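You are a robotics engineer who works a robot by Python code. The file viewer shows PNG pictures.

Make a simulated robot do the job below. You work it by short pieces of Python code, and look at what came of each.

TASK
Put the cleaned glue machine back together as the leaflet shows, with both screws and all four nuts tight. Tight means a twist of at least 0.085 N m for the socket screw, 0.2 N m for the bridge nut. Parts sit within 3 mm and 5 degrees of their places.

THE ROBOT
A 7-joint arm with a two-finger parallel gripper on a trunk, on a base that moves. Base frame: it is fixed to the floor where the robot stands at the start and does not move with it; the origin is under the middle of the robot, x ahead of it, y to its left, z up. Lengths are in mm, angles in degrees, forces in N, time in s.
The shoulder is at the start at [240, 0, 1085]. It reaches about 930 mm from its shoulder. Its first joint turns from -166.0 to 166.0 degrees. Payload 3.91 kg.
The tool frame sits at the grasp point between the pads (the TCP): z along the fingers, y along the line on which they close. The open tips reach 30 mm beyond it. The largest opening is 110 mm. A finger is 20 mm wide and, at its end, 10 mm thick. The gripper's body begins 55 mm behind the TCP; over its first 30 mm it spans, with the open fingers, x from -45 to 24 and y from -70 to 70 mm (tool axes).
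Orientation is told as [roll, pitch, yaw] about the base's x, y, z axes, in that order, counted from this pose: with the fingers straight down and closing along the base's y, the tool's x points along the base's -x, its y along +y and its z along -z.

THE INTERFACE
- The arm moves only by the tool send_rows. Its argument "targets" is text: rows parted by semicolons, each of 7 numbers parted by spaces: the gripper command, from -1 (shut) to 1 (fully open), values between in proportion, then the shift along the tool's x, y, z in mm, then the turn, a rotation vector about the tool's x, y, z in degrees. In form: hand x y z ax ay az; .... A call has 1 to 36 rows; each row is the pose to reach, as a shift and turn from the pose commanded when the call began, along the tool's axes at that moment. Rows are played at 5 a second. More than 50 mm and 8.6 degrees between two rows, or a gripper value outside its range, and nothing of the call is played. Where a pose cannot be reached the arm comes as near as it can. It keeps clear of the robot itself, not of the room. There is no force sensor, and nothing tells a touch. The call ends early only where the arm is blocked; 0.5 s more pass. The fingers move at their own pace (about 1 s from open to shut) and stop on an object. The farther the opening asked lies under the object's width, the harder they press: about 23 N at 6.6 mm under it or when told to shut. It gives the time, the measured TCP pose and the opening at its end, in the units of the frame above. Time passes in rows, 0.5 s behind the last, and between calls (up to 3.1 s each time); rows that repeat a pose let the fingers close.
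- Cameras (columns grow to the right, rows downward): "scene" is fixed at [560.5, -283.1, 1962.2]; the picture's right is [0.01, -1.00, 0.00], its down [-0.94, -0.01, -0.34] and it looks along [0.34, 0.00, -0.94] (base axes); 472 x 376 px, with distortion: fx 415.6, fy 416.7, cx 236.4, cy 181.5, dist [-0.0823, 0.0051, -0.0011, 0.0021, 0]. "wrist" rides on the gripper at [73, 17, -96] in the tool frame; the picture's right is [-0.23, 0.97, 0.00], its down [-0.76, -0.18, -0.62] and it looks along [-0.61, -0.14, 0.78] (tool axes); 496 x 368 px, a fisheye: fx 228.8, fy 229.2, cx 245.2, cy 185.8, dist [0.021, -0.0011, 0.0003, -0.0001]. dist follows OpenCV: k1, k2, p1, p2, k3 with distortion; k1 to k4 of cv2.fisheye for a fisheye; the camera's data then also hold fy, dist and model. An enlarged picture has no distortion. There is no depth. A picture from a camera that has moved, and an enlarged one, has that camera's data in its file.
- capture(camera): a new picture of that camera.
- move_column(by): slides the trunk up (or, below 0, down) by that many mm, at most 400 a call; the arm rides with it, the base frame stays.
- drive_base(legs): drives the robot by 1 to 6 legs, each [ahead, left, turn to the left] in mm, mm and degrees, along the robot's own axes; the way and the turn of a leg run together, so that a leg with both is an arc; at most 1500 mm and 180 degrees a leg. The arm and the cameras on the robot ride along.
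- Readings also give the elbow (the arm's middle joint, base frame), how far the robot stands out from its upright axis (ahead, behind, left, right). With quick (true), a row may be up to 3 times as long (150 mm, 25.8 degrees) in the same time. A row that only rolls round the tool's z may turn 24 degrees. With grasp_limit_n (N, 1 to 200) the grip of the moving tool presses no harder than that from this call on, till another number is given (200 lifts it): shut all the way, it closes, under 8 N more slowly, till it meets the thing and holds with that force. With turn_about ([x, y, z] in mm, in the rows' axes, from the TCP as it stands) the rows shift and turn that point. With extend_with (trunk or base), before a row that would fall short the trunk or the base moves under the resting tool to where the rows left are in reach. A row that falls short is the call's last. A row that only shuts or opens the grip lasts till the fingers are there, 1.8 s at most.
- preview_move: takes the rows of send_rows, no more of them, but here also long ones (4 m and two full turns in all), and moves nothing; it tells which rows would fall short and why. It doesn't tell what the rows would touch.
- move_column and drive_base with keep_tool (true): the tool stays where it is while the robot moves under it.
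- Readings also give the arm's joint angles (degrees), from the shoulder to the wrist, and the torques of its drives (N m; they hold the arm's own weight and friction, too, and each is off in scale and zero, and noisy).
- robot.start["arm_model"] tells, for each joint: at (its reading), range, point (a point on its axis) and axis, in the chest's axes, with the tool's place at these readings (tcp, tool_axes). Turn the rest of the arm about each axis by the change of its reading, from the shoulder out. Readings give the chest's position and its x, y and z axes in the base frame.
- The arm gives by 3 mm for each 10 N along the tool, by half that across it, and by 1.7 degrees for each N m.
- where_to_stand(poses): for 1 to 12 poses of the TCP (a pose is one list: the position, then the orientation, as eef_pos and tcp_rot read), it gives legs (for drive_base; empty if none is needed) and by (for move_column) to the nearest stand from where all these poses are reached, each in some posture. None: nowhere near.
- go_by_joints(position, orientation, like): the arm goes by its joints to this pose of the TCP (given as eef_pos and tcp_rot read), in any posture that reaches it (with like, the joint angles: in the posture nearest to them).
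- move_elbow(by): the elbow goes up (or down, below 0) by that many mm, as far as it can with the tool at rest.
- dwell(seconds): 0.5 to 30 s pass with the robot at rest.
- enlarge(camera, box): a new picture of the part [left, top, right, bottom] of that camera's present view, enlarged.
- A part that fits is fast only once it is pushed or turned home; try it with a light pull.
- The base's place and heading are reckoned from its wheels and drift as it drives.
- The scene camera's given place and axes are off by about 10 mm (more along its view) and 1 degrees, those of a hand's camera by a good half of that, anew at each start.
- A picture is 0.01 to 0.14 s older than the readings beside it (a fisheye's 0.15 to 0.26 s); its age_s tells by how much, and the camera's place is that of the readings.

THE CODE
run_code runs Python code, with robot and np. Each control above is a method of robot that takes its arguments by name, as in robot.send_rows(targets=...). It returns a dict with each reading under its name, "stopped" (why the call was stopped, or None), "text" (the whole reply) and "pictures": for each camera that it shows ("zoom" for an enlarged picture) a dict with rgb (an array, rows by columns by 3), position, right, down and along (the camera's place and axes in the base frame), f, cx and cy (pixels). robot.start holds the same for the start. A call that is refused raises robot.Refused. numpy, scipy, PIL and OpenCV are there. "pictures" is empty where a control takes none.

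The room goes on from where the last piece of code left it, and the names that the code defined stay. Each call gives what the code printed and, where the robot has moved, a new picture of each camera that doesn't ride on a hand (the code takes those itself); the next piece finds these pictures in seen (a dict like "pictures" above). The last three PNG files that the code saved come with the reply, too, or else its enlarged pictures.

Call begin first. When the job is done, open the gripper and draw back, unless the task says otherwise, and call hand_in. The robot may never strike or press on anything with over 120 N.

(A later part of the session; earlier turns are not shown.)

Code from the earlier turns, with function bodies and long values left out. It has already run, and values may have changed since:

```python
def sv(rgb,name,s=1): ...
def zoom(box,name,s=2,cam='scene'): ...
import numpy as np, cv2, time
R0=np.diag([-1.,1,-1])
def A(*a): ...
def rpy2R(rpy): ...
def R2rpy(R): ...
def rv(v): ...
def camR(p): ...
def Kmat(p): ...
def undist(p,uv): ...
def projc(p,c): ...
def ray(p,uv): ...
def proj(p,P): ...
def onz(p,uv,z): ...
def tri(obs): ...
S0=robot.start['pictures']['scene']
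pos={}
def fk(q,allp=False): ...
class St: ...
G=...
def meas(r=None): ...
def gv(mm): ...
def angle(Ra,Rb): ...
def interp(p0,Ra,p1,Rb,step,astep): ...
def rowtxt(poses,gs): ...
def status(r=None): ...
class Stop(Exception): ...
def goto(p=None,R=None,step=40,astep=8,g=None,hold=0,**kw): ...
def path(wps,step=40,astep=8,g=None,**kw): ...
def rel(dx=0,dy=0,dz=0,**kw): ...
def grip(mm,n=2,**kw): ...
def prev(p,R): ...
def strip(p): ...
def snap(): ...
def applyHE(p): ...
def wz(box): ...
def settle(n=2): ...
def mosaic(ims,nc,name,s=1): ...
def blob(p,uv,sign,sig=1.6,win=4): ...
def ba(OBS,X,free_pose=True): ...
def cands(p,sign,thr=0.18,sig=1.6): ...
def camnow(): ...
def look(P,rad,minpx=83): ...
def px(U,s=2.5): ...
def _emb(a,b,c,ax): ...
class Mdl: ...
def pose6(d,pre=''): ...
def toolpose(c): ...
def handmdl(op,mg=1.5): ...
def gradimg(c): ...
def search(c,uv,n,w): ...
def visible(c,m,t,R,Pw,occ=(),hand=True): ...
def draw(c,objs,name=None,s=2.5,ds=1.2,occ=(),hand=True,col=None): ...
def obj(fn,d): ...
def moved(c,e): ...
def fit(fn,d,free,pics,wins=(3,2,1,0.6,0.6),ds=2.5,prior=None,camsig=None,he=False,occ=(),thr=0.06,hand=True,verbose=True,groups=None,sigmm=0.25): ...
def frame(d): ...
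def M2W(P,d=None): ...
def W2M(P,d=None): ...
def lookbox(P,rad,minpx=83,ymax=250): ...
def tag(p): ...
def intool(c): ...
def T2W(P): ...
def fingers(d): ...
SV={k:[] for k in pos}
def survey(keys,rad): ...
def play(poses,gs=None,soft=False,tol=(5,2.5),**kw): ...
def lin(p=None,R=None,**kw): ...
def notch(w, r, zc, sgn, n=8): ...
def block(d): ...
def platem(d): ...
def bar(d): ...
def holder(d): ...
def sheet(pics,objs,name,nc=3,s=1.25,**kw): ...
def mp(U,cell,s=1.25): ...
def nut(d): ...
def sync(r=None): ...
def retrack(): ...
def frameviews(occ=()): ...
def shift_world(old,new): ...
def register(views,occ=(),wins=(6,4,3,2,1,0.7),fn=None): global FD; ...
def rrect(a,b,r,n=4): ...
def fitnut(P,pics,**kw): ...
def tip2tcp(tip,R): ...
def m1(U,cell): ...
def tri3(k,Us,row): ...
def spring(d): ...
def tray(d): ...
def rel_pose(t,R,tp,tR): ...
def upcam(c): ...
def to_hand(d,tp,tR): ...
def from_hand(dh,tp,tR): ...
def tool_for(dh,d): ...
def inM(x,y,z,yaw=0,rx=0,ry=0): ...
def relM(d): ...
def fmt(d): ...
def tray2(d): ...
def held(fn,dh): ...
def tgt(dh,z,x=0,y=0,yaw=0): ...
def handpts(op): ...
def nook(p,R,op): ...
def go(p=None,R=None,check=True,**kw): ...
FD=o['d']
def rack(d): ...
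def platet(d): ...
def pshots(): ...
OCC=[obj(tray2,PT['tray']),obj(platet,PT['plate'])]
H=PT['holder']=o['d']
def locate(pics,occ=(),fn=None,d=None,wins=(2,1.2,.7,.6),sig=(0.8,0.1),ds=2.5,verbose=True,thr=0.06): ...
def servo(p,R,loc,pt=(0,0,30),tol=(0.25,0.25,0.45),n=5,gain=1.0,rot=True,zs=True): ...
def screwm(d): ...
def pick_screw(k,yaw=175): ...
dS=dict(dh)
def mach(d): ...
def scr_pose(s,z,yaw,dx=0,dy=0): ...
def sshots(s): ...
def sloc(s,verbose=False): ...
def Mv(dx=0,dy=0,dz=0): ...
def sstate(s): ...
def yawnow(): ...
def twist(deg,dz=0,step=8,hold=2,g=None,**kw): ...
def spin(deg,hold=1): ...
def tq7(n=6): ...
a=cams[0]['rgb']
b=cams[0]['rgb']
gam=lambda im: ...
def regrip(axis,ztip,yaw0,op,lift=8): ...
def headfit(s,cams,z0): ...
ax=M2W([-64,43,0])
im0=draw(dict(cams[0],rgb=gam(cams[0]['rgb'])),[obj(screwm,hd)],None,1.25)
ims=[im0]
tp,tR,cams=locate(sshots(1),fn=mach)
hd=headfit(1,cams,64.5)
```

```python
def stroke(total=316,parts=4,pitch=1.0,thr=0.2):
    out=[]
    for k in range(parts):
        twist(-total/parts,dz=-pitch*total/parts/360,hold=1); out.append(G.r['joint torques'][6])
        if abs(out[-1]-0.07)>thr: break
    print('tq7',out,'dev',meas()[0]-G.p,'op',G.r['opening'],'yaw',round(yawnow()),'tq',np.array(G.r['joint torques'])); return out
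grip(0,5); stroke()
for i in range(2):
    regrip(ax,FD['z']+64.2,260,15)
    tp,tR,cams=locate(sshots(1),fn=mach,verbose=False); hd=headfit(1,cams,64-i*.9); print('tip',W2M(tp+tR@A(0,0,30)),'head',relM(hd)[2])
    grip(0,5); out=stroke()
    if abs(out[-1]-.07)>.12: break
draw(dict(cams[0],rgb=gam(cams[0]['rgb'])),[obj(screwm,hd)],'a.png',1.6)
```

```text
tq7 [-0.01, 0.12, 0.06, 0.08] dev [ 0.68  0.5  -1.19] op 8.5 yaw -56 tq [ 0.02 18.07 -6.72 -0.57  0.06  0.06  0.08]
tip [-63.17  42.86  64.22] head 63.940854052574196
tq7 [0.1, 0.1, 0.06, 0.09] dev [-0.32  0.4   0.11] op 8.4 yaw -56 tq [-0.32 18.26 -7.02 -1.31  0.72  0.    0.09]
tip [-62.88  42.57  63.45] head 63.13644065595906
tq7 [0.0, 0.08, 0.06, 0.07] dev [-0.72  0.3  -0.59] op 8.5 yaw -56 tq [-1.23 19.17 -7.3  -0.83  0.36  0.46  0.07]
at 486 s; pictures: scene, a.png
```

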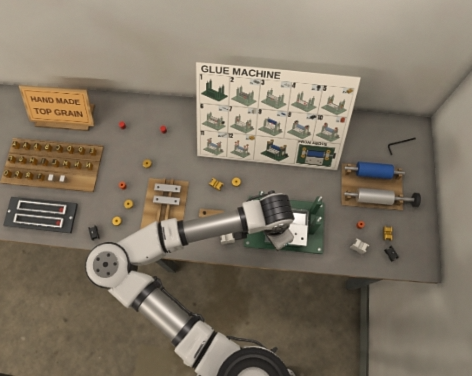

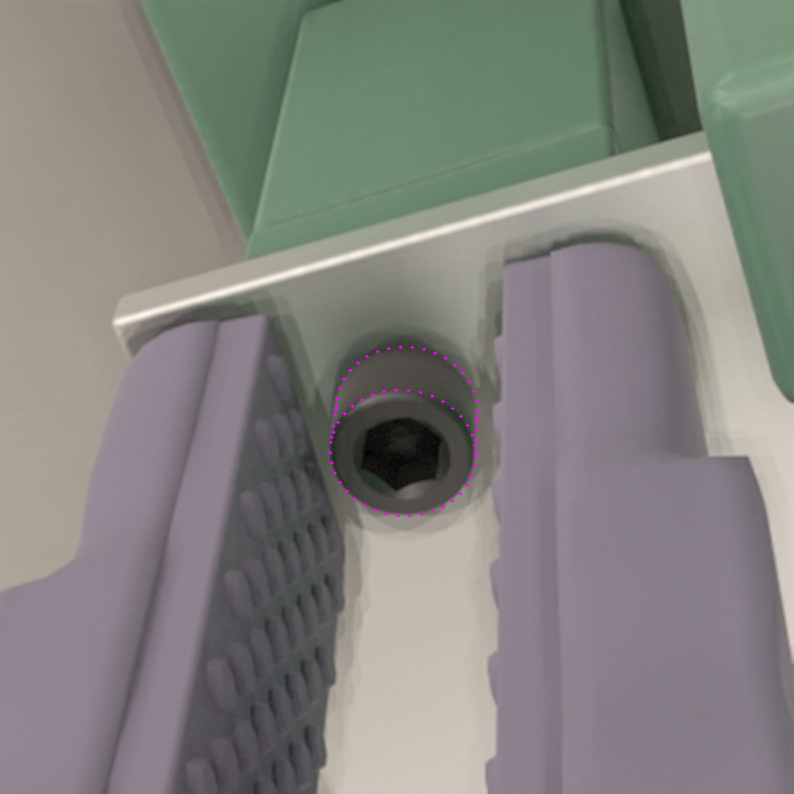

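```python
regrip(ax+Mv(-0.4,0,0),FD['z']+63.9,260,15)
tp,tR,cams=locate(sshots(1),fn=mach,verbose=False); hd=headfit(1,cams,62.3); print('tip',W2M(tp+tR@A(0,0,30)),'head',relM(hd)[2])
grip(0,5); print('rest',tq7(2))
def fine(n,step=16,pitch=1.0,thr=0.14,extra=3,base=0.07):
    out=[];hit=0
    for k in range(n):
        if yawnow()-step<-60: break
        twist(-step,dz=0 if hit else -pitch*step/360,hold=2); out.append(G.r['joint torques'][6])
        if abs(out[-1]-base)>thr: hit+=1
        if hit>extra: break
    print('tq7',out,'yaw',round(yawnow()),status()); return out
out=fine(20)
c=look(M2W([-64,43,65]),22); sv(gam(c['rgb']),'a.png',1.5)
```

```text
tip [-63.91  42.99  63.43] head 62.208942401602485
rest (np.float64(0.060000000000000005), np.float64(0.04))
tq7 [0.14, 0.07, 0.11, 0.14, 0.15, 0.15, 0.18, 0.06, 0.1, 0.17, 0.11, 0.11, 0.12, 0.15, 0.01, -0.02, 0.12, 0.09, 0.16, -0.05] yaw -60 t=516 p=[ 785.4 -343.4  903.5] rpy=[ -0.2   0.1 -60. ] dev=[-1.02  0.67  0.92]/0.22 open=8.8 q=[-59  93  86 135  85  90 164] tq=[ 0.01 18.4  -6.51 -0.65 -0.03 -0.06 -0.05]
at 516 s; pictures: scene, a.png
```

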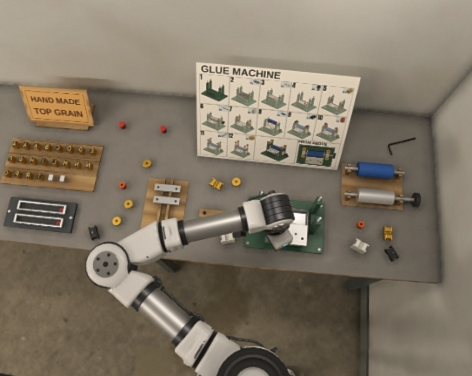

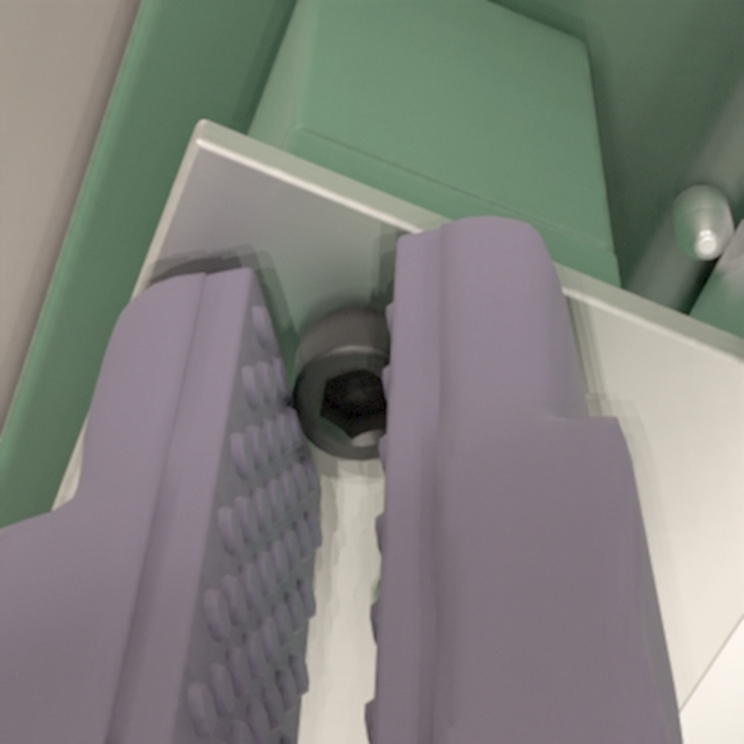

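```python
def hexm(d):
    m=Mdl(); t=np.arange(6)*np.pi/3; P=np.c_[d['Rh']*np.cos(t),d['Rh']*np.sin(t),np.full(6,d['hh'])]
    for i in range(6): m.line(P[i],P[(i+1)%6])
    m.circ(0,0,d['hh'],d['R']); return m
def hexangle(s,z=62.1):
    tp,tR,cams=locate(sshots(s),fn=mach,verbose=False); c=cams[0]; best=None
    for yw in (0,15,30,45):
        d=dict(inM(-64,s*43,z),Rh=3.0,hh=5.9,R=4.85); d['yaw']=yw
        o=fit(hexm,d,['x','y','yaw','Rh'],[c],wins=(.8,.5,.4),ds=.4,sigmm=.1,thr=0.02,verbose=False,prior={'yaw':30,'Rh':.2,'x':.5,'y':.5},hand=False)
        if best is None or o['inl']>best['inl']: best=o
    print('hex',round(best['d']['yaw']%60,1),'Rh',round(best['d']['Rh'],2),'inl',round(best['inl'],2),'head z',round(relM(headfit(s,cams,z))[2],2))
    return draw(dict(c,rgb=gam(c['rgb'])),[obj(hexm,best['d'])],None,1.25,ds=.5,hand=False)
regrip(ax+Mv(-0.4,0,0),FD['z']+63.9,260,15); im0=hexangle(1)
grip(0,5); T1=[]
for k in range(8):
    play([(G.p,G.R@rv([0,0,20]))]); T1.append(G.r['joint torques'][6])
print('shut',T1,np.mean(T1),yawnow())
regrip(ax+Mv(-0.4,0,0),FD['z']+63.9,260,15); im1=hexangle(1)
goto(G.p+A(0,0,9),hold=2); T0=[]
for k in range(8):
    play([(G.p,G.R@rv([0,0,20]))]); T0.append(G.r['joint torques'][6])
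print('open',T0,np.mean(T0),yawnow())
mosaic([im0,im1],2,'a.png')
```

```text
hex 37.8 Rh 2.97 inl 0.9 head z 62.09
shut [0.11, 0.01, 0.21, 0.23, 0.18, 0.09, 0.17, 0.21] 0.15125 99.99999999999997
hex 57.8 Rh 2.97 inl 0.9 head z 62.11
open [0.12, 0.05, 0.12, 0.13, 0.05, 0.04, 0.15, 0.13] 0.09875 99.99999999999994
at 545 s; pictures: scene, a.png
```

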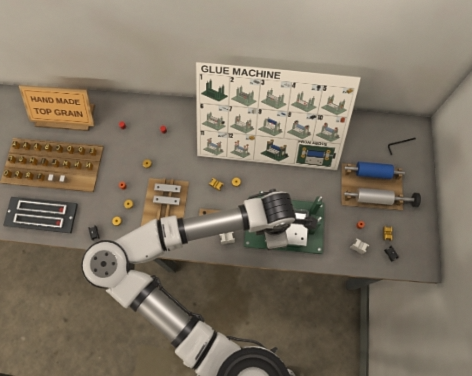

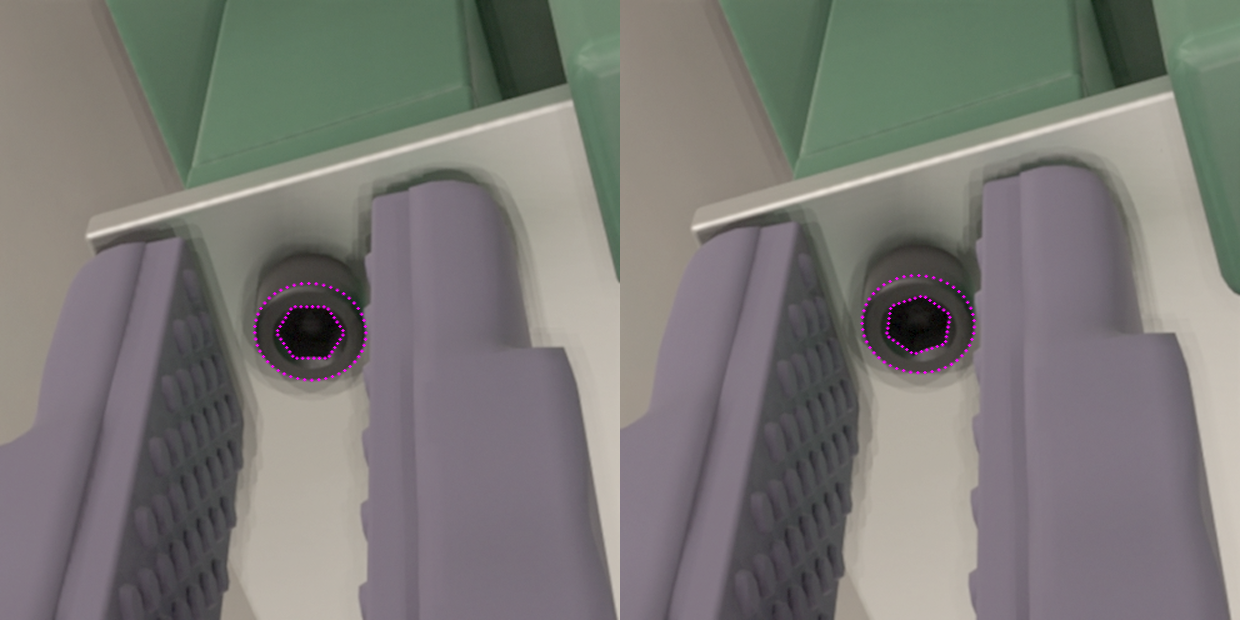

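```python
spin(260-yawnow(),hold=2); G.contact=False; retrack()
p=A(*(ax+Mv(-0.4,0,0))[:2],FD['z']+63.9+30); Rz=rpy2R([0,0,260]); G.contact=True; goto(p,Rz,step=3,hold=3)
ims=[hexangle(1)]
for a in (25,25):
    grip(0,5); t0=tq7(2); twist(-a,step=4,hold=0); t1=G.r['joint torques'][6]; print(t0,t1,tq7(3),G.r['opening'])
    grip(15,4); twist(a,step=8); ims.append(hexangle(1))
mosaic(ims,3,'a.png')
```

```text
hex 58.3 Rh 2.96 inl 0.91 head z 62.16
(np.float64(0.05), np.float64(0.009999999999999998)) 0.21 (np.float64(0.13333333333333333), np.float64(0.01247219128924647)) 7.7
hex 58.2 Rh 2.97 inl 0.9 head z 62.2
(np.float64(0.034999999999999996), np.float64(0.055)) 0.18 (np.float64(0.08333333333333333), np.float64(0.0262466929133727)) 7.7
hex 58.8 Rh 2.95 inl 0.92 head z 62.25
at 567 s; pictures: scene, a.png
```

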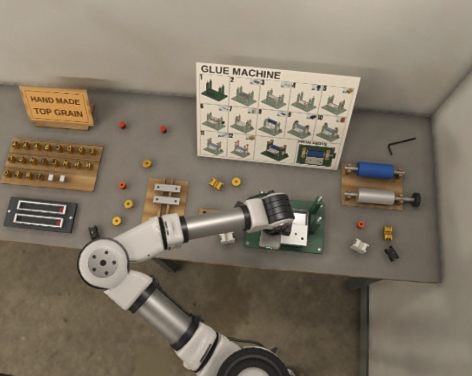

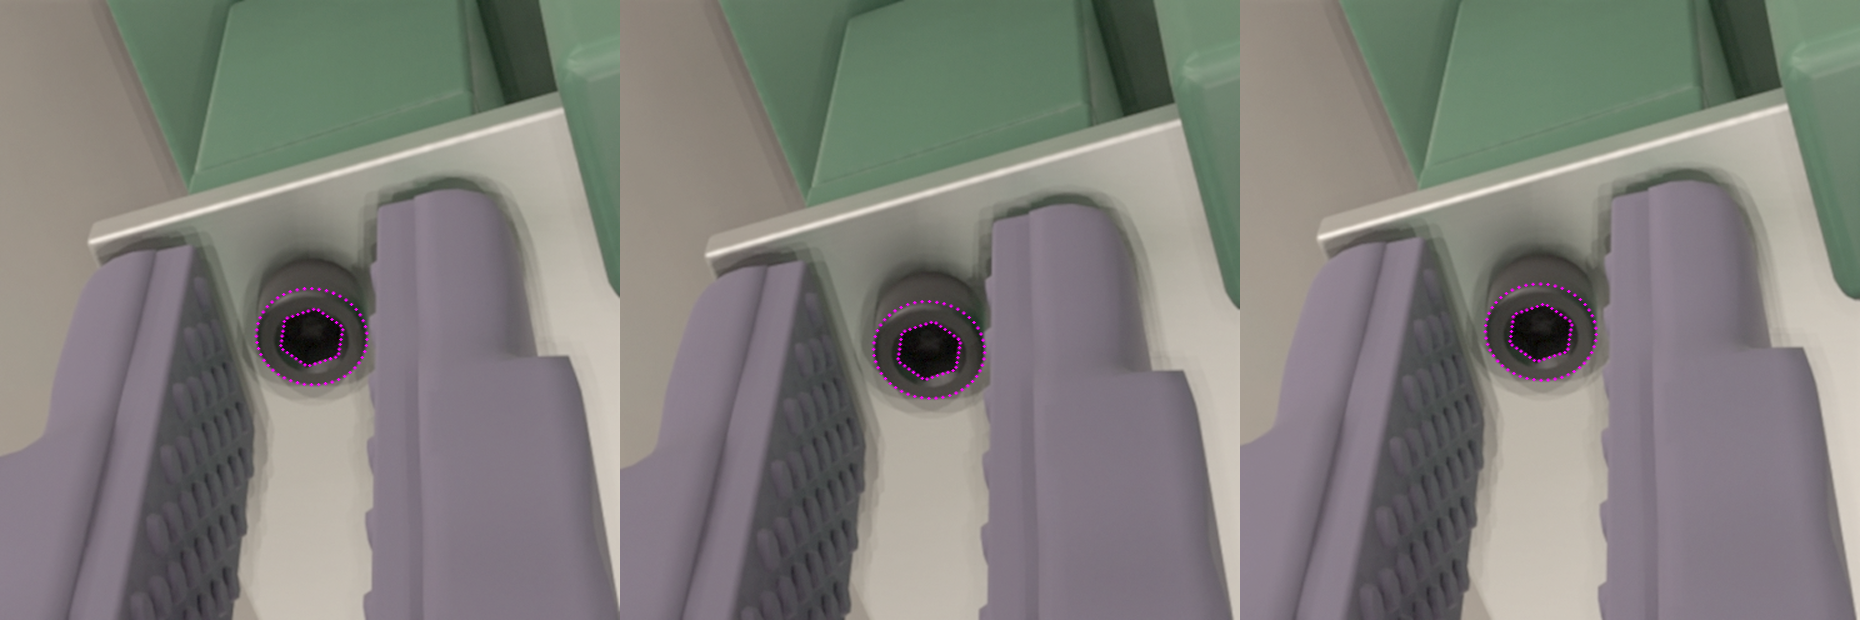

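```python
goto(G.p+A(0,0,-0.5),hold=2); grip(0,5); p0=meas()[0]; z0=G.p[2]; tq0=np.array(G.r['joint torques']); print(status())
for k in range(8):
    r=goto(G.p+A(0,0,1.5),hold=1,tol=(15,3)); print('cmd %.1f'%(G.p[2]-z0),'read %.1f'%(meas()[0][2]-p0[2]),'op',r['opening'],np.array(r['joint torques'])-tq0)
    if meas()[0][2]-p0[2]>3.5: break
grip(15,4); goto(G.p+A(0,0,12),hold=2); G.contact=False; print(status())
```

```text
t=569 p=[ 787.5 -344.1  904.5] rpy=[  0.   -0.2 -99.8] dev=[ 1.08 -0.03  1.53]/0.28 open=8.7 q=[ -59  106   93  135   80   76 -155] tq=[-0.24 17.75 -6.03 -0.75 -0.13  0.03  0.05] 
cmd 1.5 read 0.1 op 8.7 [ 0.06  0.22 -1.06 -0.65  0.06 -0.01  0.07]
cmd 3.0 read 0.1 op 8.7 [ 1.05  1.6  -3.17 -0.94 -0.15 -0.34  0.02]
cmd 4.5 read 0.3 op 8.6 [-0.35  2.11 -3.76 -0.99  0.28 -0.23 -0.06]
cmd 6.0 read 5.4 op 0.0 [ 0.74 -0.3  -0.18 -0.36  0.05  0.    0.11]
t=573 p=[ 785.8 -345.2  921.1] rpy=[  0.1  -0.1 -99.9] dev=[-0.62 -1.13  0.13]/0.17 open=15.1 q=[ -60  108   90  135   77   78 -154] tq=[ 0.37 17.05 -6.06 -1.56  0.05 -0.03  0.11]
at 573 s; pictures: scene
```

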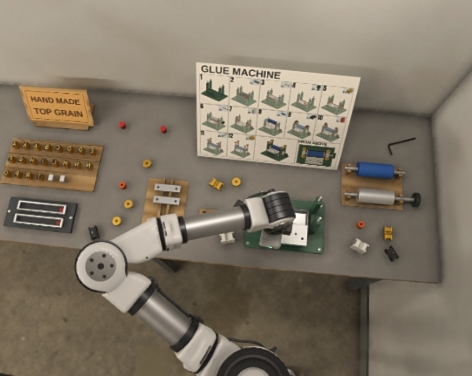

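```python
def holder1(d):
    m=Mdl(); m.box(-d['W']/2,d['W']/2,-d['L']/2,d['L']/2,-d['t'],0)
    m.cyl(d['sx1'],d['sy1'],d['r'],0,d['hh'],ends=(0,1)); m.circ(0,-20,0,3.4); return m
go(G.p+A(0,0,75),step=20); go([820,-250,1020],175); grip(22,3)
t,R=pose6(H); sp=t+R@A(H['sx1'],H['sy1'],0); Rg=rpy2R([0,0,175])
def loc(): return locate([look([sp,t+R@A(0,-20,0)],22)],fn=holder1,d=H,ds=1.5,sig=(0.7,0.06),verbose=True)
go(sp+A(0,0,30+40),Rg); go(sp+A(0,0,30+9),Rg,step=10); loc()
G.contact=True; goto(sp+A(0,0,31.3),Rg,step=3,hold=3)
tp,tR,cams=servo(sp+A(0,0,31.1),Rg,loc,n=3,gain=0.6,tol=(.5,.6,.5))
draw(cams[0],[obj(holder1,H)],'a.png',1.6)
```

```text
locate: true-cmd [-0.07  0.42  0.98] [-0.19  0.07 -0.05] E [-0.29  0.08  0.39 -0.   -0.   -0.  ] med 0.07 inl 0.95 [171]
locate: true-cmd [-0.25  0.15  0.92] [-0.25  0.08 -0.03] E [ 0.37 -0.05  0.18 -0.   -0.01  0.  ] med 0.07 inl 0.95 [166]
  err [ 0.3  -0.02 -1.12] [ 0.25 -0.08  0.03]
locate: true-cmd [-0.32  0.09  1.  ] [-0.21  0.07 -0.06] E [-0.29  0.37 -0.19  0.   -0.   -0.  ] med 0.08 inl 0.95 [165]
  err [ 0.18  0.04 -0.53] [ 0.21 -0.07  0.06]
locate: true-cmd [-0.4  -0.96  1.29] [-0.23  0.1  -0.06] E [-0.82 -0.02 -0.15 -0.   -0.   -0.01] med 0.09 inl 0.94 [166]
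  err [ 0.17  1.07 -0.49] [ 0.23 -0.1   0.06]
locate: true-cmd [ 0.28 -0.22  0.73] [-0.16  0.08 -0.08] E [ 0.27 -0.28  0.09 -0.01 -0.   -0.01] med 0.08 inl 0.93 [163]
  err [-0.62 -0.35  0.35] [ 0.16 -0.08  0.08]
at 586 s; pictures: scene, a.png
```

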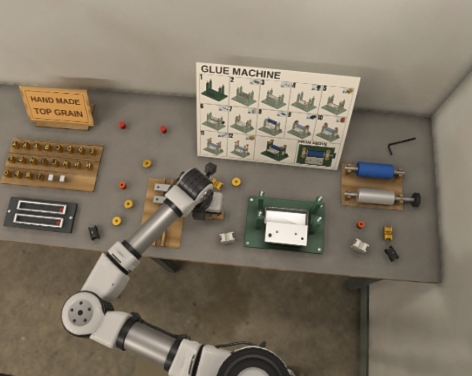

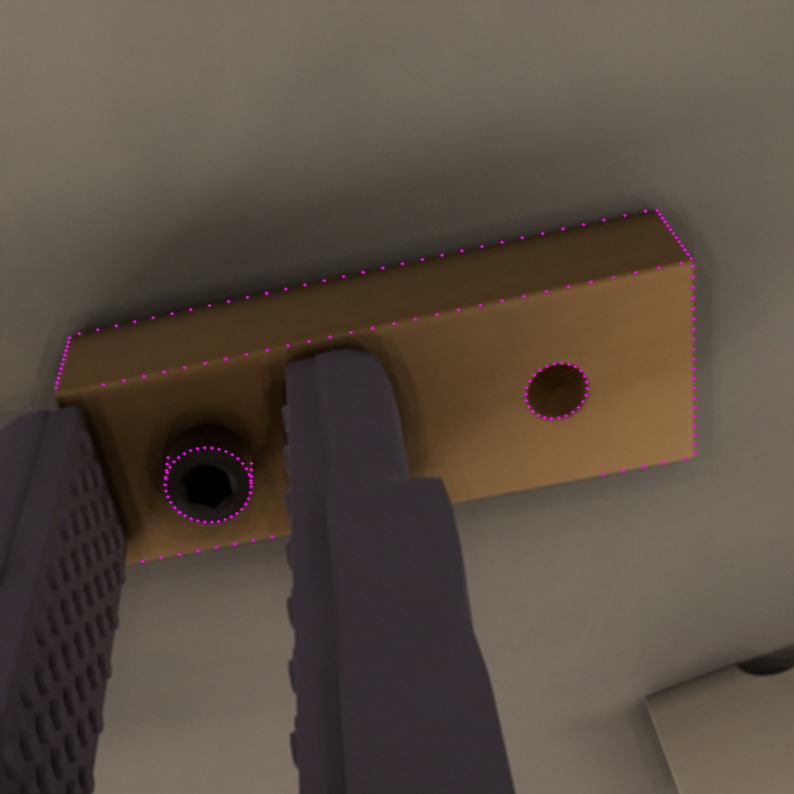

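```python
grip(0,6); tp,tR,cams=loc(); dS=dict(dS); dS.update(rel_pose(sp,tR@R0,tp,tR@R0)); print(fmt(dS),G.r['opening'])
goto(G.p+A(0,0,18),step=2.5,hold=2); G.contact=False; go(G.p+A(0,0,60),step=20)
c=look(T2W([0,0,33]),18); o=fit(screwm,dS,['x','y'],[upcam(c)],wins=(1,.6,.5),ds=.7,sigmm=.15,thr=0.03); dS=o['d']
im0=draw(upcam(dict(c,rgb=gam(c['rgb']))),[obj(screwm,dS)],None,1.25,hand=False)
go([800,-280,1030],200); p,R=scr_pose(-1,160,255); go(p,R)
p,R=scr_pose(-1,85,255); go(p,R,step=15)
p,R=scr_pose(-1,74,255); go(p,R,step=4); print(status())
def sshots(s): return [look(M2W([-64,s*43,65]),22),lookbox(M2W([[-82,-55,62],[-27,-55,62],[-82,55,62],[-27,55,62],[-27,-75,120],[-80,s*100,0]]),10)]
G.contact=True
tp,tR,cams=servo(p,R,sloc(-1,True),pt=(0,0,40),n=3,gain=0.6,tol=(.4,.4,.8)); print(relM(from_hand(dS,tp,tR)))
mosaic([im0]+[draw(c,[obj(mach,FD),obj(screwm,from_hand(dS,tp,tR))],None,1.25) for c in cams],3,'a.png')
```

```text
locate: true-cmd [ 0.01 -0.32  0.91] [-0.16  0.09 -0.08] E [ 0.01 -0.34  0.31 -0.   -0.   -0.  ] med 0.11 inl 0.88 [138]
x=0.33 y=0.28 z=-30.92 rx=0.00 ry=0.00 yaw=0.00 8.6
x=0.54(0.08) y=-0.26(0.10) | med 0.09 inl 0.85 n [41]
t=599 p=[ 780.2 -429.1  914.4] rpy=[   0.     0.2 -105. ] dev=[ 0.39  0.22 -0.06]/0.20 open=8.6 q=[ -44  107   91  132   78   78 -162] tq=[-0.15 18.62 -6.49 -1.05  0.02 -0.02  0.12] 
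locate: true-cmd [-0.33 -0.66 -0.68] [ 0.2  -0.03  0.01] E [-0.95 -0.71 -0.65  0.   -0.03 -0.03] med 0.21 inl 0.60 [26, 241]
  err [0.29 0.53 0.71] [-0.2   0.03 -0.01]
locate: true-cmd [-0.58  0.08 -0.85] [ 0.19 -0.03 -0.01] E [-0.13 -0.7  -0.72  0.02 -0.04 -0.02] med 0.23 inl 0.57 [27, 250]
  err [ 0.37 -0.53  0.45] [-0.19  0.03  0.  ]
locate: true-cmd [-0.77  0.39 -1.15] [ 0.18 -0.03  0.03] E [-0.16 -0.7  -0.75  0.01 -0.04 -0.04] med 0.22 inl 0.58 [27, 251]
  err [ 0.34 -0.52  0.48] [-0.18  0.03 -0.03]
locate: true-cmd [ 0.11 -0.32 -0.42] [ 0.23 -0.02  0.03] E [ 0.39 -0.7  -0.08  0.02 -0.04 -0.02] med 0.20 inl 0.59 [28, 248]
  err [-0.74  0.47 -0.54] [-0.23  0.02 -0.04]
[ -63.22  -43.44   74.54   -0.04    0.23 -100.01]
at 602 s; pictures: scene, a.png
```

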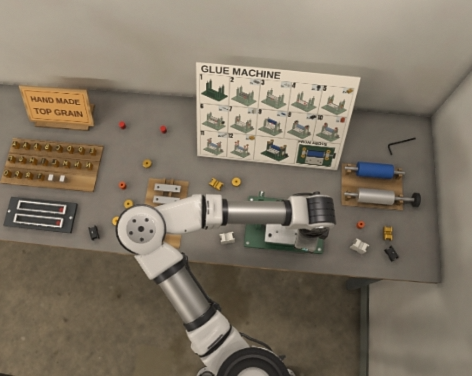

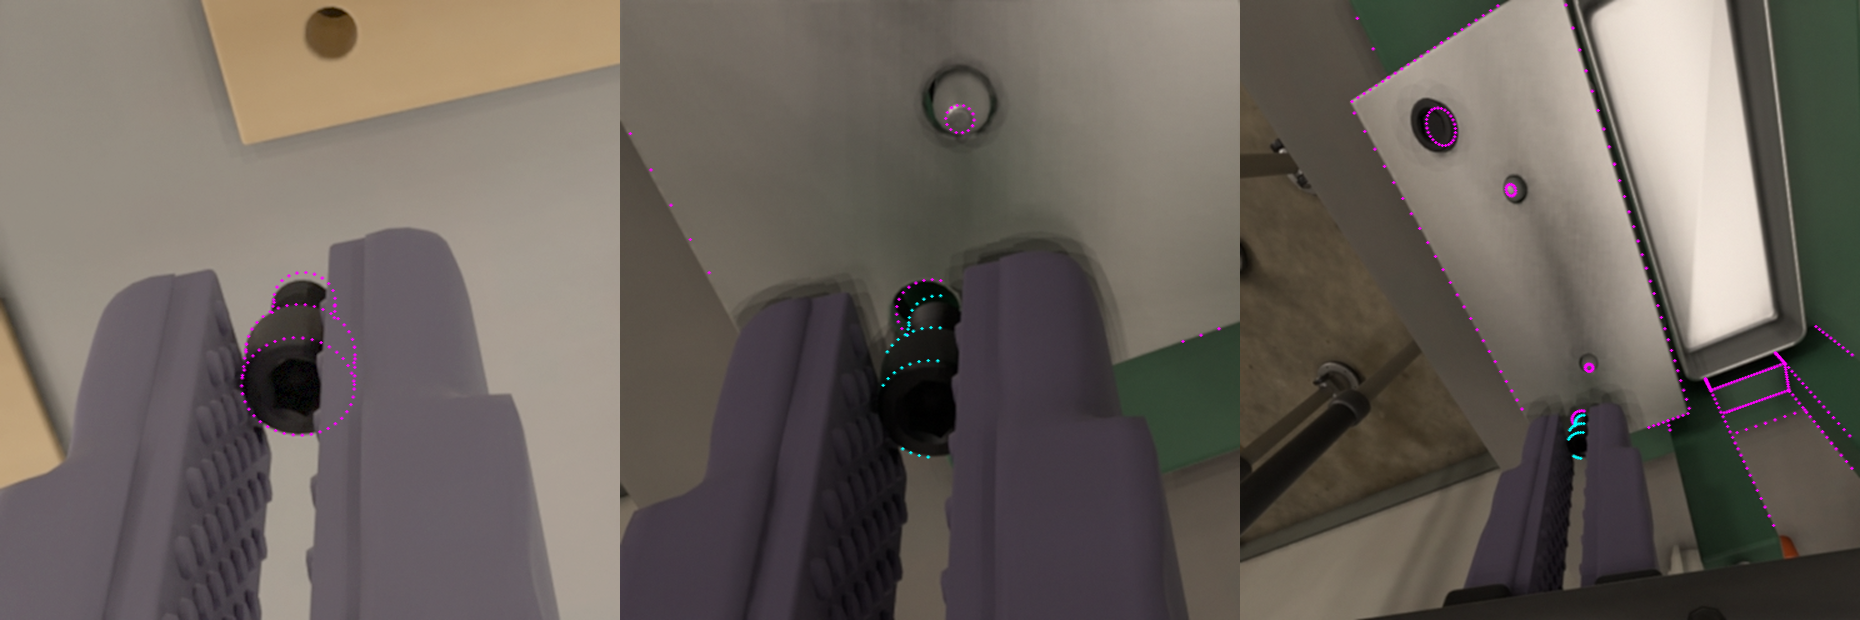

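```python
p,R=scr_pose(-1,74,255); goto(p+A(0.3,0.1,0),R,hold=2)
p,R=scr_pose(-1,69.5,255); goto(p+A(0.3,0.1,0),R,step=1,hold=3); tp,tR,cams,e=sstate(-1); ims=[draw(dict(cams[0],rgb=gam(cams[0]['rgb'])),[obj(mach,FD)],None,1.25)]
if e[2]<70.7:
    p,R=scr_pose(-1,65.6,255); goto(p+A(0.3,0.1,0),R,step=1,hold=3); tp,tR,cams,e=sstate(-1); ims.append(draw(dict(cams[0],rgb=gam(cams[0]['rgb'])),[obj(mach,FD)],None,1.25))
mosaic(ims,2,'a.png'); print(status())
```

```text
true [ -64.3   -43.33   70.42    0.02    0.19 -100.01] true-cmd [-0.66 -0.5   0.92] tq [ 0.04 17.81 -6.48 -1.25 -0.01  0.01  0.07] op 8.6
true [ -63.78  -43.34   66.71   -0.12    0.09 -100.08] true-cmd [-0.06 -0.52  1.11] tq [-0.26 18.79 -6.56 -1.83  0.68 -0.04  0.06] op 8.6
t=606 p=[ 780.4 -429.   906.8] rpy=[  -0.1    0.1 -105.1] dev=[0.31 0.22 0.71]/0.17 open=8.6 q=[ -44  106   92  132   79   78 -162] tq=[-0.26 18.79 -6.56 -1.83  0.68 -0.04  0.06]
at 606 s; pictures: scene, a.png
```

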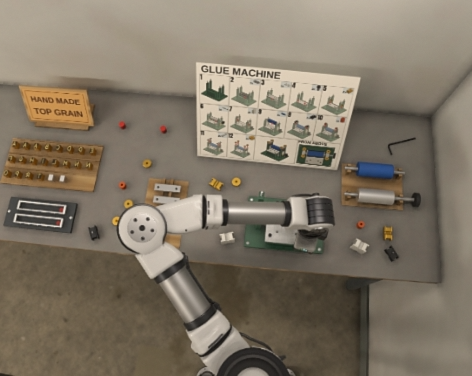

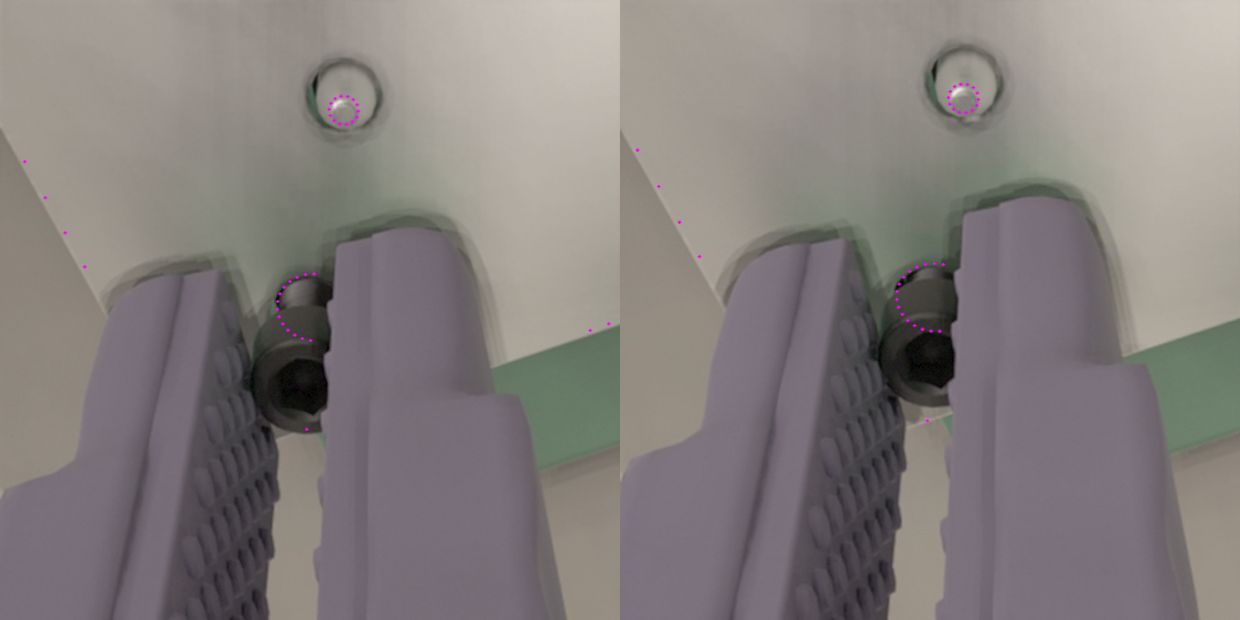

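```python
ps=[]
for k in range(1,31):
    p,R=scr_pose(-1,65.3-0.7*k/30,255-8*k); ps.append((p+A(0.2,0.1,0),R))
play(ps+[ps[-1]]*2); print(status()); z0=meas()[0][2]
goto(G.p+Mv(0,0,3.3),step=1.2,hold=3); print(status()); z1=meas()[0][2]; goto(G.p+Mv(0,0,-2.3),step=1.2,hold=2); print(z1-z0)
axR=M2W([-64,-43,0])
if z1-z0<1.0:
    zh=65.8
    for i in range(7):
        regrip(axR,FD['z']+max(63.9,zh+0.6),258,15)
        tp,tR,cams=locate(sshots(-1),fn=mach,verbose=False); hd=headfit(-1,cams,zh); print('tip',W2M(tp+tR@A(0,0,30)),'head',relM(hd)[2])
        grip(0,5); out=stroke(243,3,thr=0.3); zh=max(62.1,zh-0.675)
    draw(dict(cams[0],rgb=gam(cams[0]['rgb'])),[obj(screwm,hd)],'a.png',1.6)
```

```text
t=613 p=[ 779.4 -429.7  905.4] rpy=[ 0.  -0.1 15. ] dev=[ 0.4  -0.13  0.31]/0.10 open=8.5 q=[-44  94  87 132  86  90  76] tq=[ 0.05 18.31 -6.99 -1.12  0.19 -0.09  0.02] 
t=614 p=[ 779.4 -429.7  905.5] rpy=[ 0.  -0.1 15.1] dev=[ 0.4  -0.13 -2.89]/0.14 open=8.5 q=[-44  94  87 132  85  90  76] tq=[ 0.13 20.61 -9.25 -1.11  0.22 -0.04  0.07] 
0.10000000000002274
tip [-64.18 -44.38  67.45] head 66.09490684688114
tq7 [0.07, 0.09, 0.11] dev [0.7  0.28 0.81] op 8.2 yaw 15 tq [ 0.43 18.46 -6.84 -0.41  0.02 -0.06  0.11]
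tip [-63.02 -43.62  66.54] head 64.91470619896324
tq7 [0.08, 0.1, 0.09] dev [-0.1  -0.32  1.18] op 8.3 yaw 15 tq [ 0.47 18.14 -7.36 -0.78  0.21 -0.45  0.09]
tip [-64.08 -43.5   64.51] head 64.70483937475854
tq7 [0.01, 0.05, 0.1] dev [ 0.5   1.08 -0.14] op 8.3 yaw 15 tq [ 0.31 20.48 -9.37 -1.27  0.32 -0.01  0.1 ]
tip [-64.38 -43.67  64.91] head 64.14859575296327
tq7 [0.08, 0.04, 0.11] dev [-0.1   0.68  0.33] op 8.5 yaw 15 tq [ 0.   18.03 -6.79 -0.84 -0.1   0.01  0.11]
tip [-64.14 -43.45  64.66] head 63.366533527726574
tq7 [0.08, 0.08, 0.14] dev [-0.7  -0.52  0.51] op 8.5 yaw 15 tq [ 0.02 17.54 -6.15 -0.66 -0.04 -0.1   0.14]
tip [-63.75 -44.54  63.65] head 62.73642206428383
tq7 [0.12, 0.2, 0.09] dev [0.2  0.38 1.41] op 7.9 yaw 15 tq [ 1.15 18.32 -6.39 -1.04  0.03 -0.32  0.09]
tip [-63.8  -43.33  65.5 ] head 62.47842873161187
tq7 [0.22, 0.16, 0.09] dev [0.5  0.98 1.21] op 8.1 yaw 15 tq [ 0.56 17.63 -5.87 -0.34 -0.01  0.03  0.09]
at 735 s; pictures: scene, a.png
```

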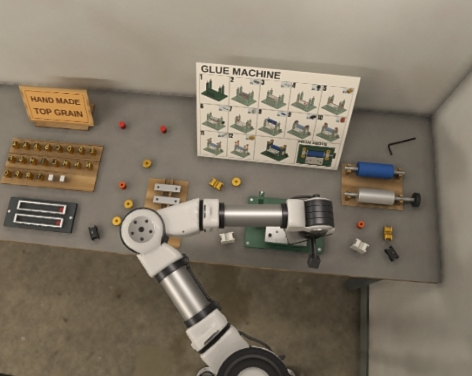

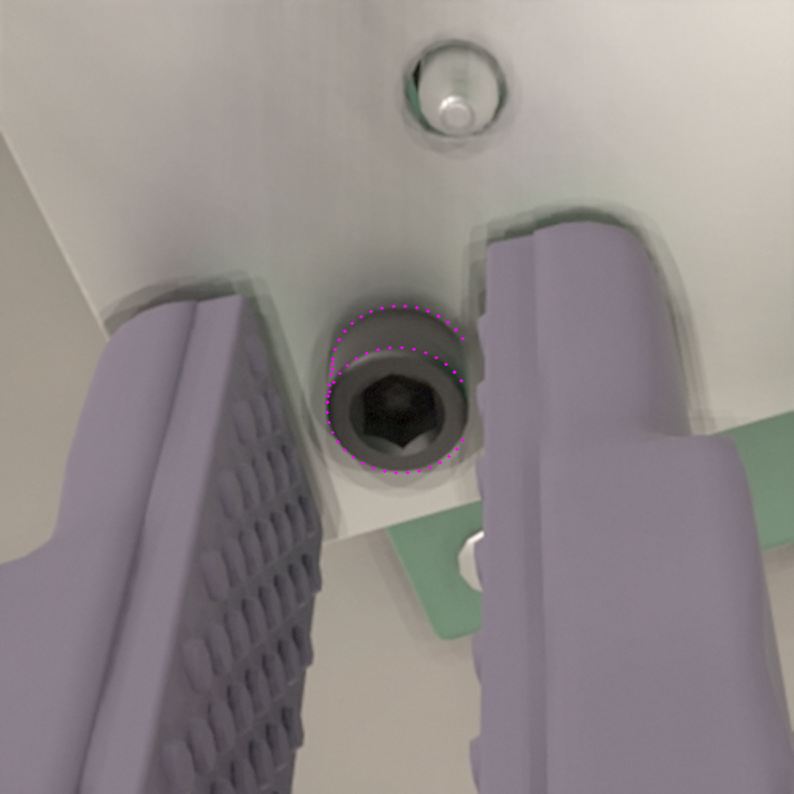

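```python
regrip(axR,FD['z']+63.4,258,15); ims=[hexangle(-1)]
grip(0,5); T1=[]
for k in range(5):
    play([(G.p,G.R@rv([0,0,20]))]*1); T1.append(G.r['joint torques'][6])
for k in range(7):
    play([(G.p,G.R@rv([0,0,20]))]*1); T1.append(G.r['joint torques'][6])
print(T1,yawnow())
regrip(axR,FD['z']+66,258,15); ims.append(hexangle(-1))
G.contact=False; go(G.p+A(0,0,85),step=20); spin(60-yawnow()); grip(60,3)
go([900,-560,1030],40); print(prev([1020,-720,930],[0,-20,10]))
pos['key']=onz(S0,(398,141),803)+A(-20,30,0); print(pos['key'])
go([1010,-715,960],[0,-20,10]); print(status(),G.r['elbow']); c=look(pos['key'],65); SV['key']=[c]; ims.append(draw(c,[],None,1.25))
mosaic(ims,3,'a.png')
```

```text
hex 3.7 Rh 2.98 inl 0.96 head z 62.74
[0.15, 0.14, 0.1, 0.19, 0.17, 0.14, 0.23, 0.15, 0.07, 0.25, 0.15, 0.08] 18.000000000000014
hex 0.9 Rh 2.95 inl 0.94 head z 62.71
every row is in reach
[1100.77 -751.76  803.  ]
t=770 p=[1011.4 -716.5  961.4] rpy=[  0.3 -19.9  10. ] dev=[ 1.32 -1.5   1.3 ]/0.32 open=60.2 q=[ 12 100  95  59  99  88  99] tq=[-0.69 33.19 -6.49 -0.87  0.48 -0.11  0.04]  [792.6, -402.2, 1142.1]
at 770 s; pictures: scene, a.png
```

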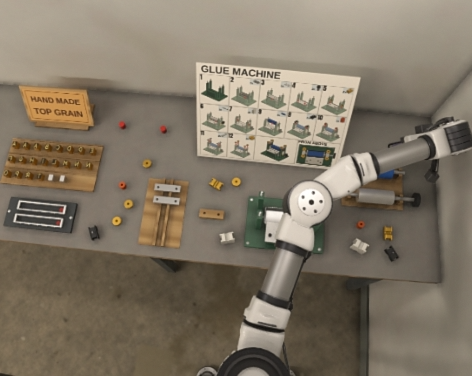

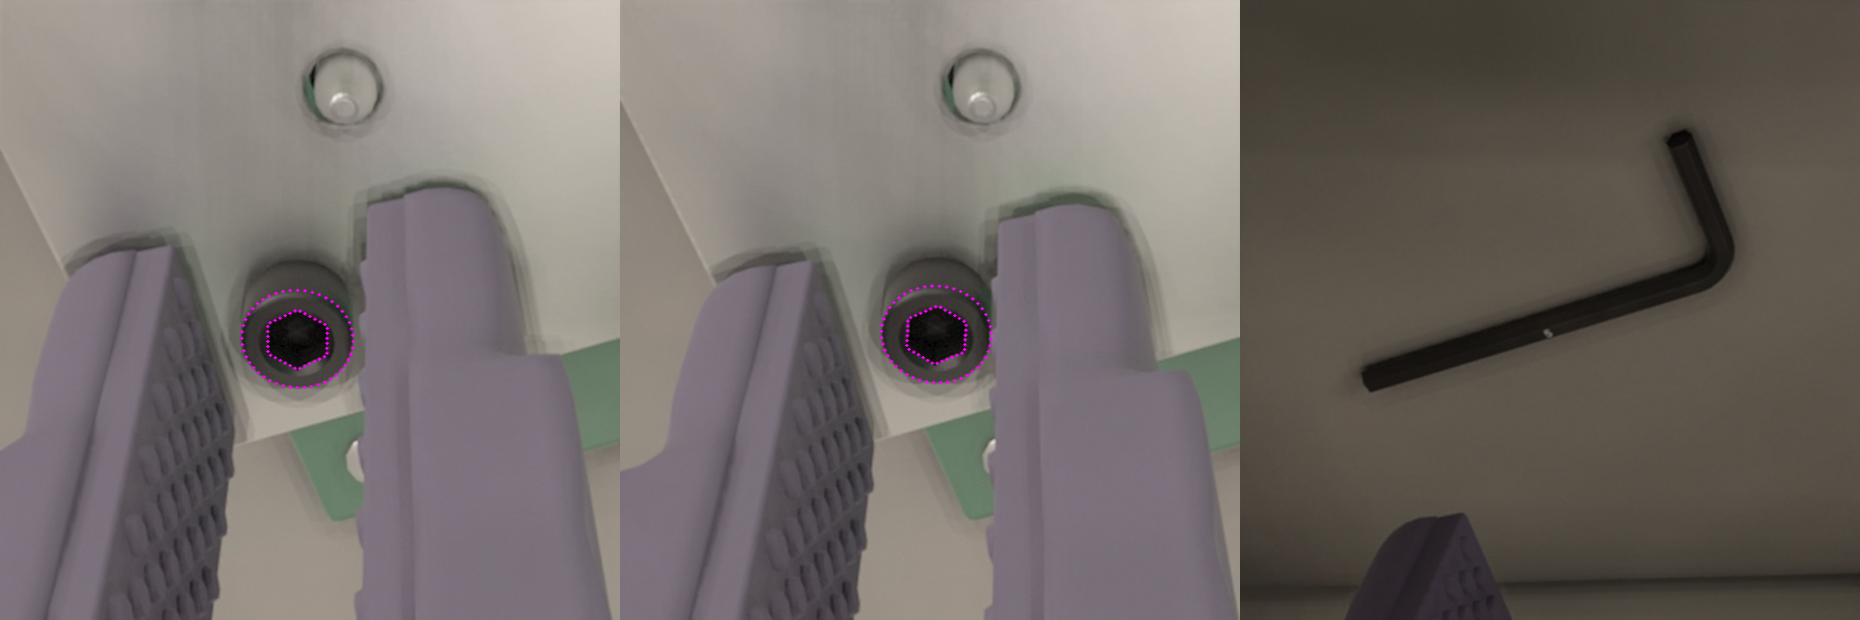

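```python
c=SV['key'][0]
kb=onz(c,mp((1727,275),(2,0)),802.5); ks=onz(c,mp((1678,136),(2,0)),802.5); kl=onz(c,mp((1367,380),(2,0)),802.5); print(kb,ks,kl,np.linalg.norm(ks-kb),np.linalg.norm(kl-kb))
def Rzy(z,y):
    z=np.array(z,float); z/=np.linalg.norm(z); y=np.array(y,float); y-=z*(y@z); y/=np.linalg.norm(y); return np.c_[np.cross(y,z),y,z]
s_=(ks-kb)/np.linalg.norm(ks-kb); print(np.degrees(np.arctan2(s_[1],s_[0])))
Rh=Rzy([1,0,0],[0,0,1]); Rh30=Rzy([.866,0,-.5],[0,0,1])
poses=[list(kb+s_*18+A(0,0,28))+[0,0,20],[833,-146,882]+list(R2rpy(Rh)),[837,-146,895]+list(R2rpy(Rh30)),[787,-344,960,0,0,100],[780,-429,960,0,0,100]]
print(poses); print(robot.where_to_stand(poses=[[float(x) for x in p] for p in poses])['text'])
```

```text
[1085.26 -714.68  802.5 ] [1051.53 -722.    802.5 ] [1107.36 -802.53  802.5 ] 34.51440621141769 90.5795092319169
-167.76703774184693
[[np.float64(1067.665848974007), np.float64(-718.4979002354512), np.float64(830.5), 0, 0, 20], [833, -146, 882, np.float64(90.0), np.float64(0.0), np.float64(-90.0)], [837, -146, 895, np.float64(59.999272219172624), np.float64(1.2722218725854067e-14), np.float64(-90.0)], [787, -344, 960, 0, 0, 100], [780, -429, 960, 0, 0, 100]]
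legs: [[150.0, -75.0, 0.0], [0.0, 0.0, -15.0]]
by: -200.0
at 770 s; pictures: scene
```

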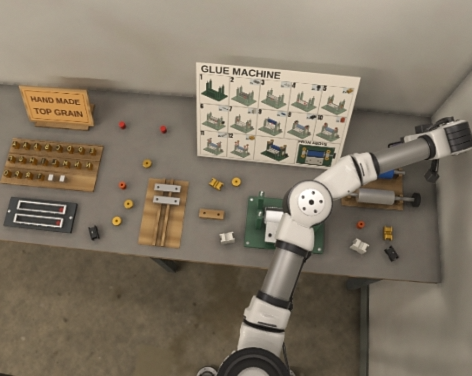

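```python
import inspect
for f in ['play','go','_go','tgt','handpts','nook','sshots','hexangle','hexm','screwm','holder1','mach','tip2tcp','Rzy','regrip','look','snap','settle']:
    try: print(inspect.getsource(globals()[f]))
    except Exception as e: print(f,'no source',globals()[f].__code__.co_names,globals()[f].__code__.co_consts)
print(H); print(FD); print(OCC)
c=robot.capture(camera='scene')['pictures']['scene']; sv(c['rgb'],'scene.png',3)
```

```text
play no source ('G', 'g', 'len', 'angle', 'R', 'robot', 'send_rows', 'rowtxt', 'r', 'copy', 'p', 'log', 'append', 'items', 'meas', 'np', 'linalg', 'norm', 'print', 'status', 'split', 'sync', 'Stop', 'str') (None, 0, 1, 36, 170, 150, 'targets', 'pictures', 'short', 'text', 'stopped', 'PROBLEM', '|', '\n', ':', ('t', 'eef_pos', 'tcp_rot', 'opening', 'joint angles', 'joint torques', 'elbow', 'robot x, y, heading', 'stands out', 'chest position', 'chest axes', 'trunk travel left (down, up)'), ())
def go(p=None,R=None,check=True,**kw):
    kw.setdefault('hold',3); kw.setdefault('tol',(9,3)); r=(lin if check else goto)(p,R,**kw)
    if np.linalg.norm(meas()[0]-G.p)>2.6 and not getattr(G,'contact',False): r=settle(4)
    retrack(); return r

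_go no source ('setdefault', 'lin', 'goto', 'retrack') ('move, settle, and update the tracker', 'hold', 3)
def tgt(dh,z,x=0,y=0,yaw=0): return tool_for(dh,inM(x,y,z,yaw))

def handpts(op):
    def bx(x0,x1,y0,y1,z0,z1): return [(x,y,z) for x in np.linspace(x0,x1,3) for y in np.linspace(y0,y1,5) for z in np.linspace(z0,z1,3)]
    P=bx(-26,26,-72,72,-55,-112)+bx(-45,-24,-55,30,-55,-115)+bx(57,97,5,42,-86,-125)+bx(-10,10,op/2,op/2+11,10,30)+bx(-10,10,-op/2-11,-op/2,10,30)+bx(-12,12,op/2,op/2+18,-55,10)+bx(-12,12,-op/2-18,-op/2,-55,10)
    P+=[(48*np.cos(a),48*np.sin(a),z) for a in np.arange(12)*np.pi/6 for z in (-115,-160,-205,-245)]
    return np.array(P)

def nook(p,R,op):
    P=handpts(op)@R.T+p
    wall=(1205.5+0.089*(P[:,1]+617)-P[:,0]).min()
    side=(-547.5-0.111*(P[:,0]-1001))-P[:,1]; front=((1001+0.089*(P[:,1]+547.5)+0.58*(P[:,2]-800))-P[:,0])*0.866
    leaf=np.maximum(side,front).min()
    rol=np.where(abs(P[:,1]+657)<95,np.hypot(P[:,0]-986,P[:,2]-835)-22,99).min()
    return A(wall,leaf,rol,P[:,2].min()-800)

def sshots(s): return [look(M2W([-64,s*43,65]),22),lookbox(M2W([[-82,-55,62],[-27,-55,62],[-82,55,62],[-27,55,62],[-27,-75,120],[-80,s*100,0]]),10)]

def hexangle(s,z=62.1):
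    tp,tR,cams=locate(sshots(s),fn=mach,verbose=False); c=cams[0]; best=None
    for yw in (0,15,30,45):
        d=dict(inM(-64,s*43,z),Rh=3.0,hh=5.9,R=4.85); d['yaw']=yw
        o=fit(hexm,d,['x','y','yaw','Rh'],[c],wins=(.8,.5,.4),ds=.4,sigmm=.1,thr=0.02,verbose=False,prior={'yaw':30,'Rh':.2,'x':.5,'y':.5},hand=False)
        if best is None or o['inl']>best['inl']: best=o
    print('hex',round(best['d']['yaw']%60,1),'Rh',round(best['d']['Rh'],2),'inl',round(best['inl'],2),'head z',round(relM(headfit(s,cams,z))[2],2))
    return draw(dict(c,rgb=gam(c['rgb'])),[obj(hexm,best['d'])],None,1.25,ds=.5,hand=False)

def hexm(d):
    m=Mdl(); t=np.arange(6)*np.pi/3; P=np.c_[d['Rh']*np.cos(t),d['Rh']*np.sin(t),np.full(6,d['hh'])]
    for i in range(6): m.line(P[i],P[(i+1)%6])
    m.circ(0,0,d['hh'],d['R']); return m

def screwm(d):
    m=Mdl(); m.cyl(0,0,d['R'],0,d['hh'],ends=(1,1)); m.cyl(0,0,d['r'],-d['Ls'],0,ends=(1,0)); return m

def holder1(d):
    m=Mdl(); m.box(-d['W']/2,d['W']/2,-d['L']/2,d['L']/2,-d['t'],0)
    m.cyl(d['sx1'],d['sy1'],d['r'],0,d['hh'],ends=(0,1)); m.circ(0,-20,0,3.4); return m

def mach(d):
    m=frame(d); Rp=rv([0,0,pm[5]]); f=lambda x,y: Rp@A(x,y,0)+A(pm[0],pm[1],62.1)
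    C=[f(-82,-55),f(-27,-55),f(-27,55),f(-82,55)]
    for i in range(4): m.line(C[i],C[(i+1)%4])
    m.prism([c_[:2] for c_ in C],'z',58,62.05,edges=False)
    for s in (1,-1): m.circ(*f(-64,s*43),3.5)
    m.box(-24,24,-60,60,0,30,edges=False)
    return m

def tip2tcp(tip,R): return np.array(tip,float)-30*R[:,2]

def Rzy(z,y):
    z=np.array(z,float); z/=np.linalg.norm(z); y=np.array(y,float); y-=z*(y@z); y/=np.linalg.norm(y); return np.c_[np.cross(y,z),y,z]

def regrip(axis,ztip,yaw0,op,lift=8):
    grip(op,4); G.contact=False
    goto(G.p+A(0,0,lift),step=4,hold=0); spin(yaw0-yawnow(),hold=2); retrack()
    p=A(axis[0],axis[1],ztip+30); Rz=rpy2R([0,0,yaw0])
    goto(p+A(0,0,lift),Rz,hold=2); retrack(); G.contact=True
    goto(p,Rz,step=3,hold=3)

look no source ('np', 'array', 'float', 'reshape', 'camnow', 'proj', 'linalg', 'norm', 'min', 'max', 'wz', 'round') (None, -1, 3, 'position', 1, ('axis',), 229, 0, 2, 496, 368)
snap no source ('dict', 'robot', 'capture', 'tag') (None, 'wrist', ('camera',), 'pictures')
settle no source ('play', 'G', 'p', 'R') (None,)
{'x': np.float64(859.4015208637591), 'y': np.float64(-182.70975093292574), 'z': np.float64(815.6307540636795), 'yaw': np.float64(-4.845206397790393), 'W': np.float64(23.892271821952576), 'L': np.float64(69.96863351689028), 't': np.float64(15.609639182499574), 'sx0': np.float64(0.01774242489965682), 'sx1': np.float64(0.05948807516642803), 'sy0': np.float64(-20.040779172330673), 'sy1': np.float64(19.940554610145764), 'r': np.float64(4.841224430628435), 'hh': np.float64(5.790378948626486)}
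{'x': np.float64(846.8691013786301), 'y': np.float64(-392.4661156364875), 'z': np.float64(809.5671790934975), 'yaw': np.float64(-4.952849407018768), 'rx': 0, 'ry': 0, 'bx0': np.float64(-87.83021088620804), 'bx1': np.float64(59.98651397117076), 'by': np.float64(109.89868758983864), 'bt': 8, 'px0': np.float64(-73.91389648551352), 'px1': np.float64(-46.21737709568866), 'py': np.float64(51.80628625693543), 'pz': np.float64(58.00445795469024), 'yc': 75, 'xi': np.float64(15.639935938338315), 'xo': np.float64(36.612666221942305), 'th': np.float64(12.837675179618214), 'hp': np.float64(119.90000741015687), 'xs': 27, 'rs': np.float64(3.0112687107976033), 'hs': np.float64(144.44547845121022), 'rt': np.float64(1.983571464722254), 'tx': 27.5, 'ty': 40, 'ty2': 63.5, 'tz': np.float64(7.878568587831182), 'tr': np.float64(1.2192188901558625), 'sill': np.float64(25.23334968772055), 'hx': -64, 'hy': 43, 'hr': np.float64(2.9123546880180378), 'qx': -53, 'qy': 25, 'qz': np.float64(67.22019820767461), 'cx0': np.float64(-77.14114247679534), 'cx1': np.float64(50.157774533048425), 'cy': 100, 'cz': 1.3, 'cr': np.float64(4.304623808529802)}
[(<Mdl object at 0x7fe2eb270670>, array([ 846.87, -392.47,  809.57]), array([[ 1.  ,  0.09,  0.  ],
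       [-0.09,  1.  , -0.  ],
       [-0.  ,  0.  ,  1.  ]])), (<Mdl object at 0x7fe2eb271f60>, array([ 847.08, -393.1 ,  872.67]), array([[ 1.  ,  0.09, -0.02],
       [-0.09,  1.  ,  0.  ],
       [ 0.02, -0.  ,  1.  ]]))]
at 770 s; pictures: scene.png
```

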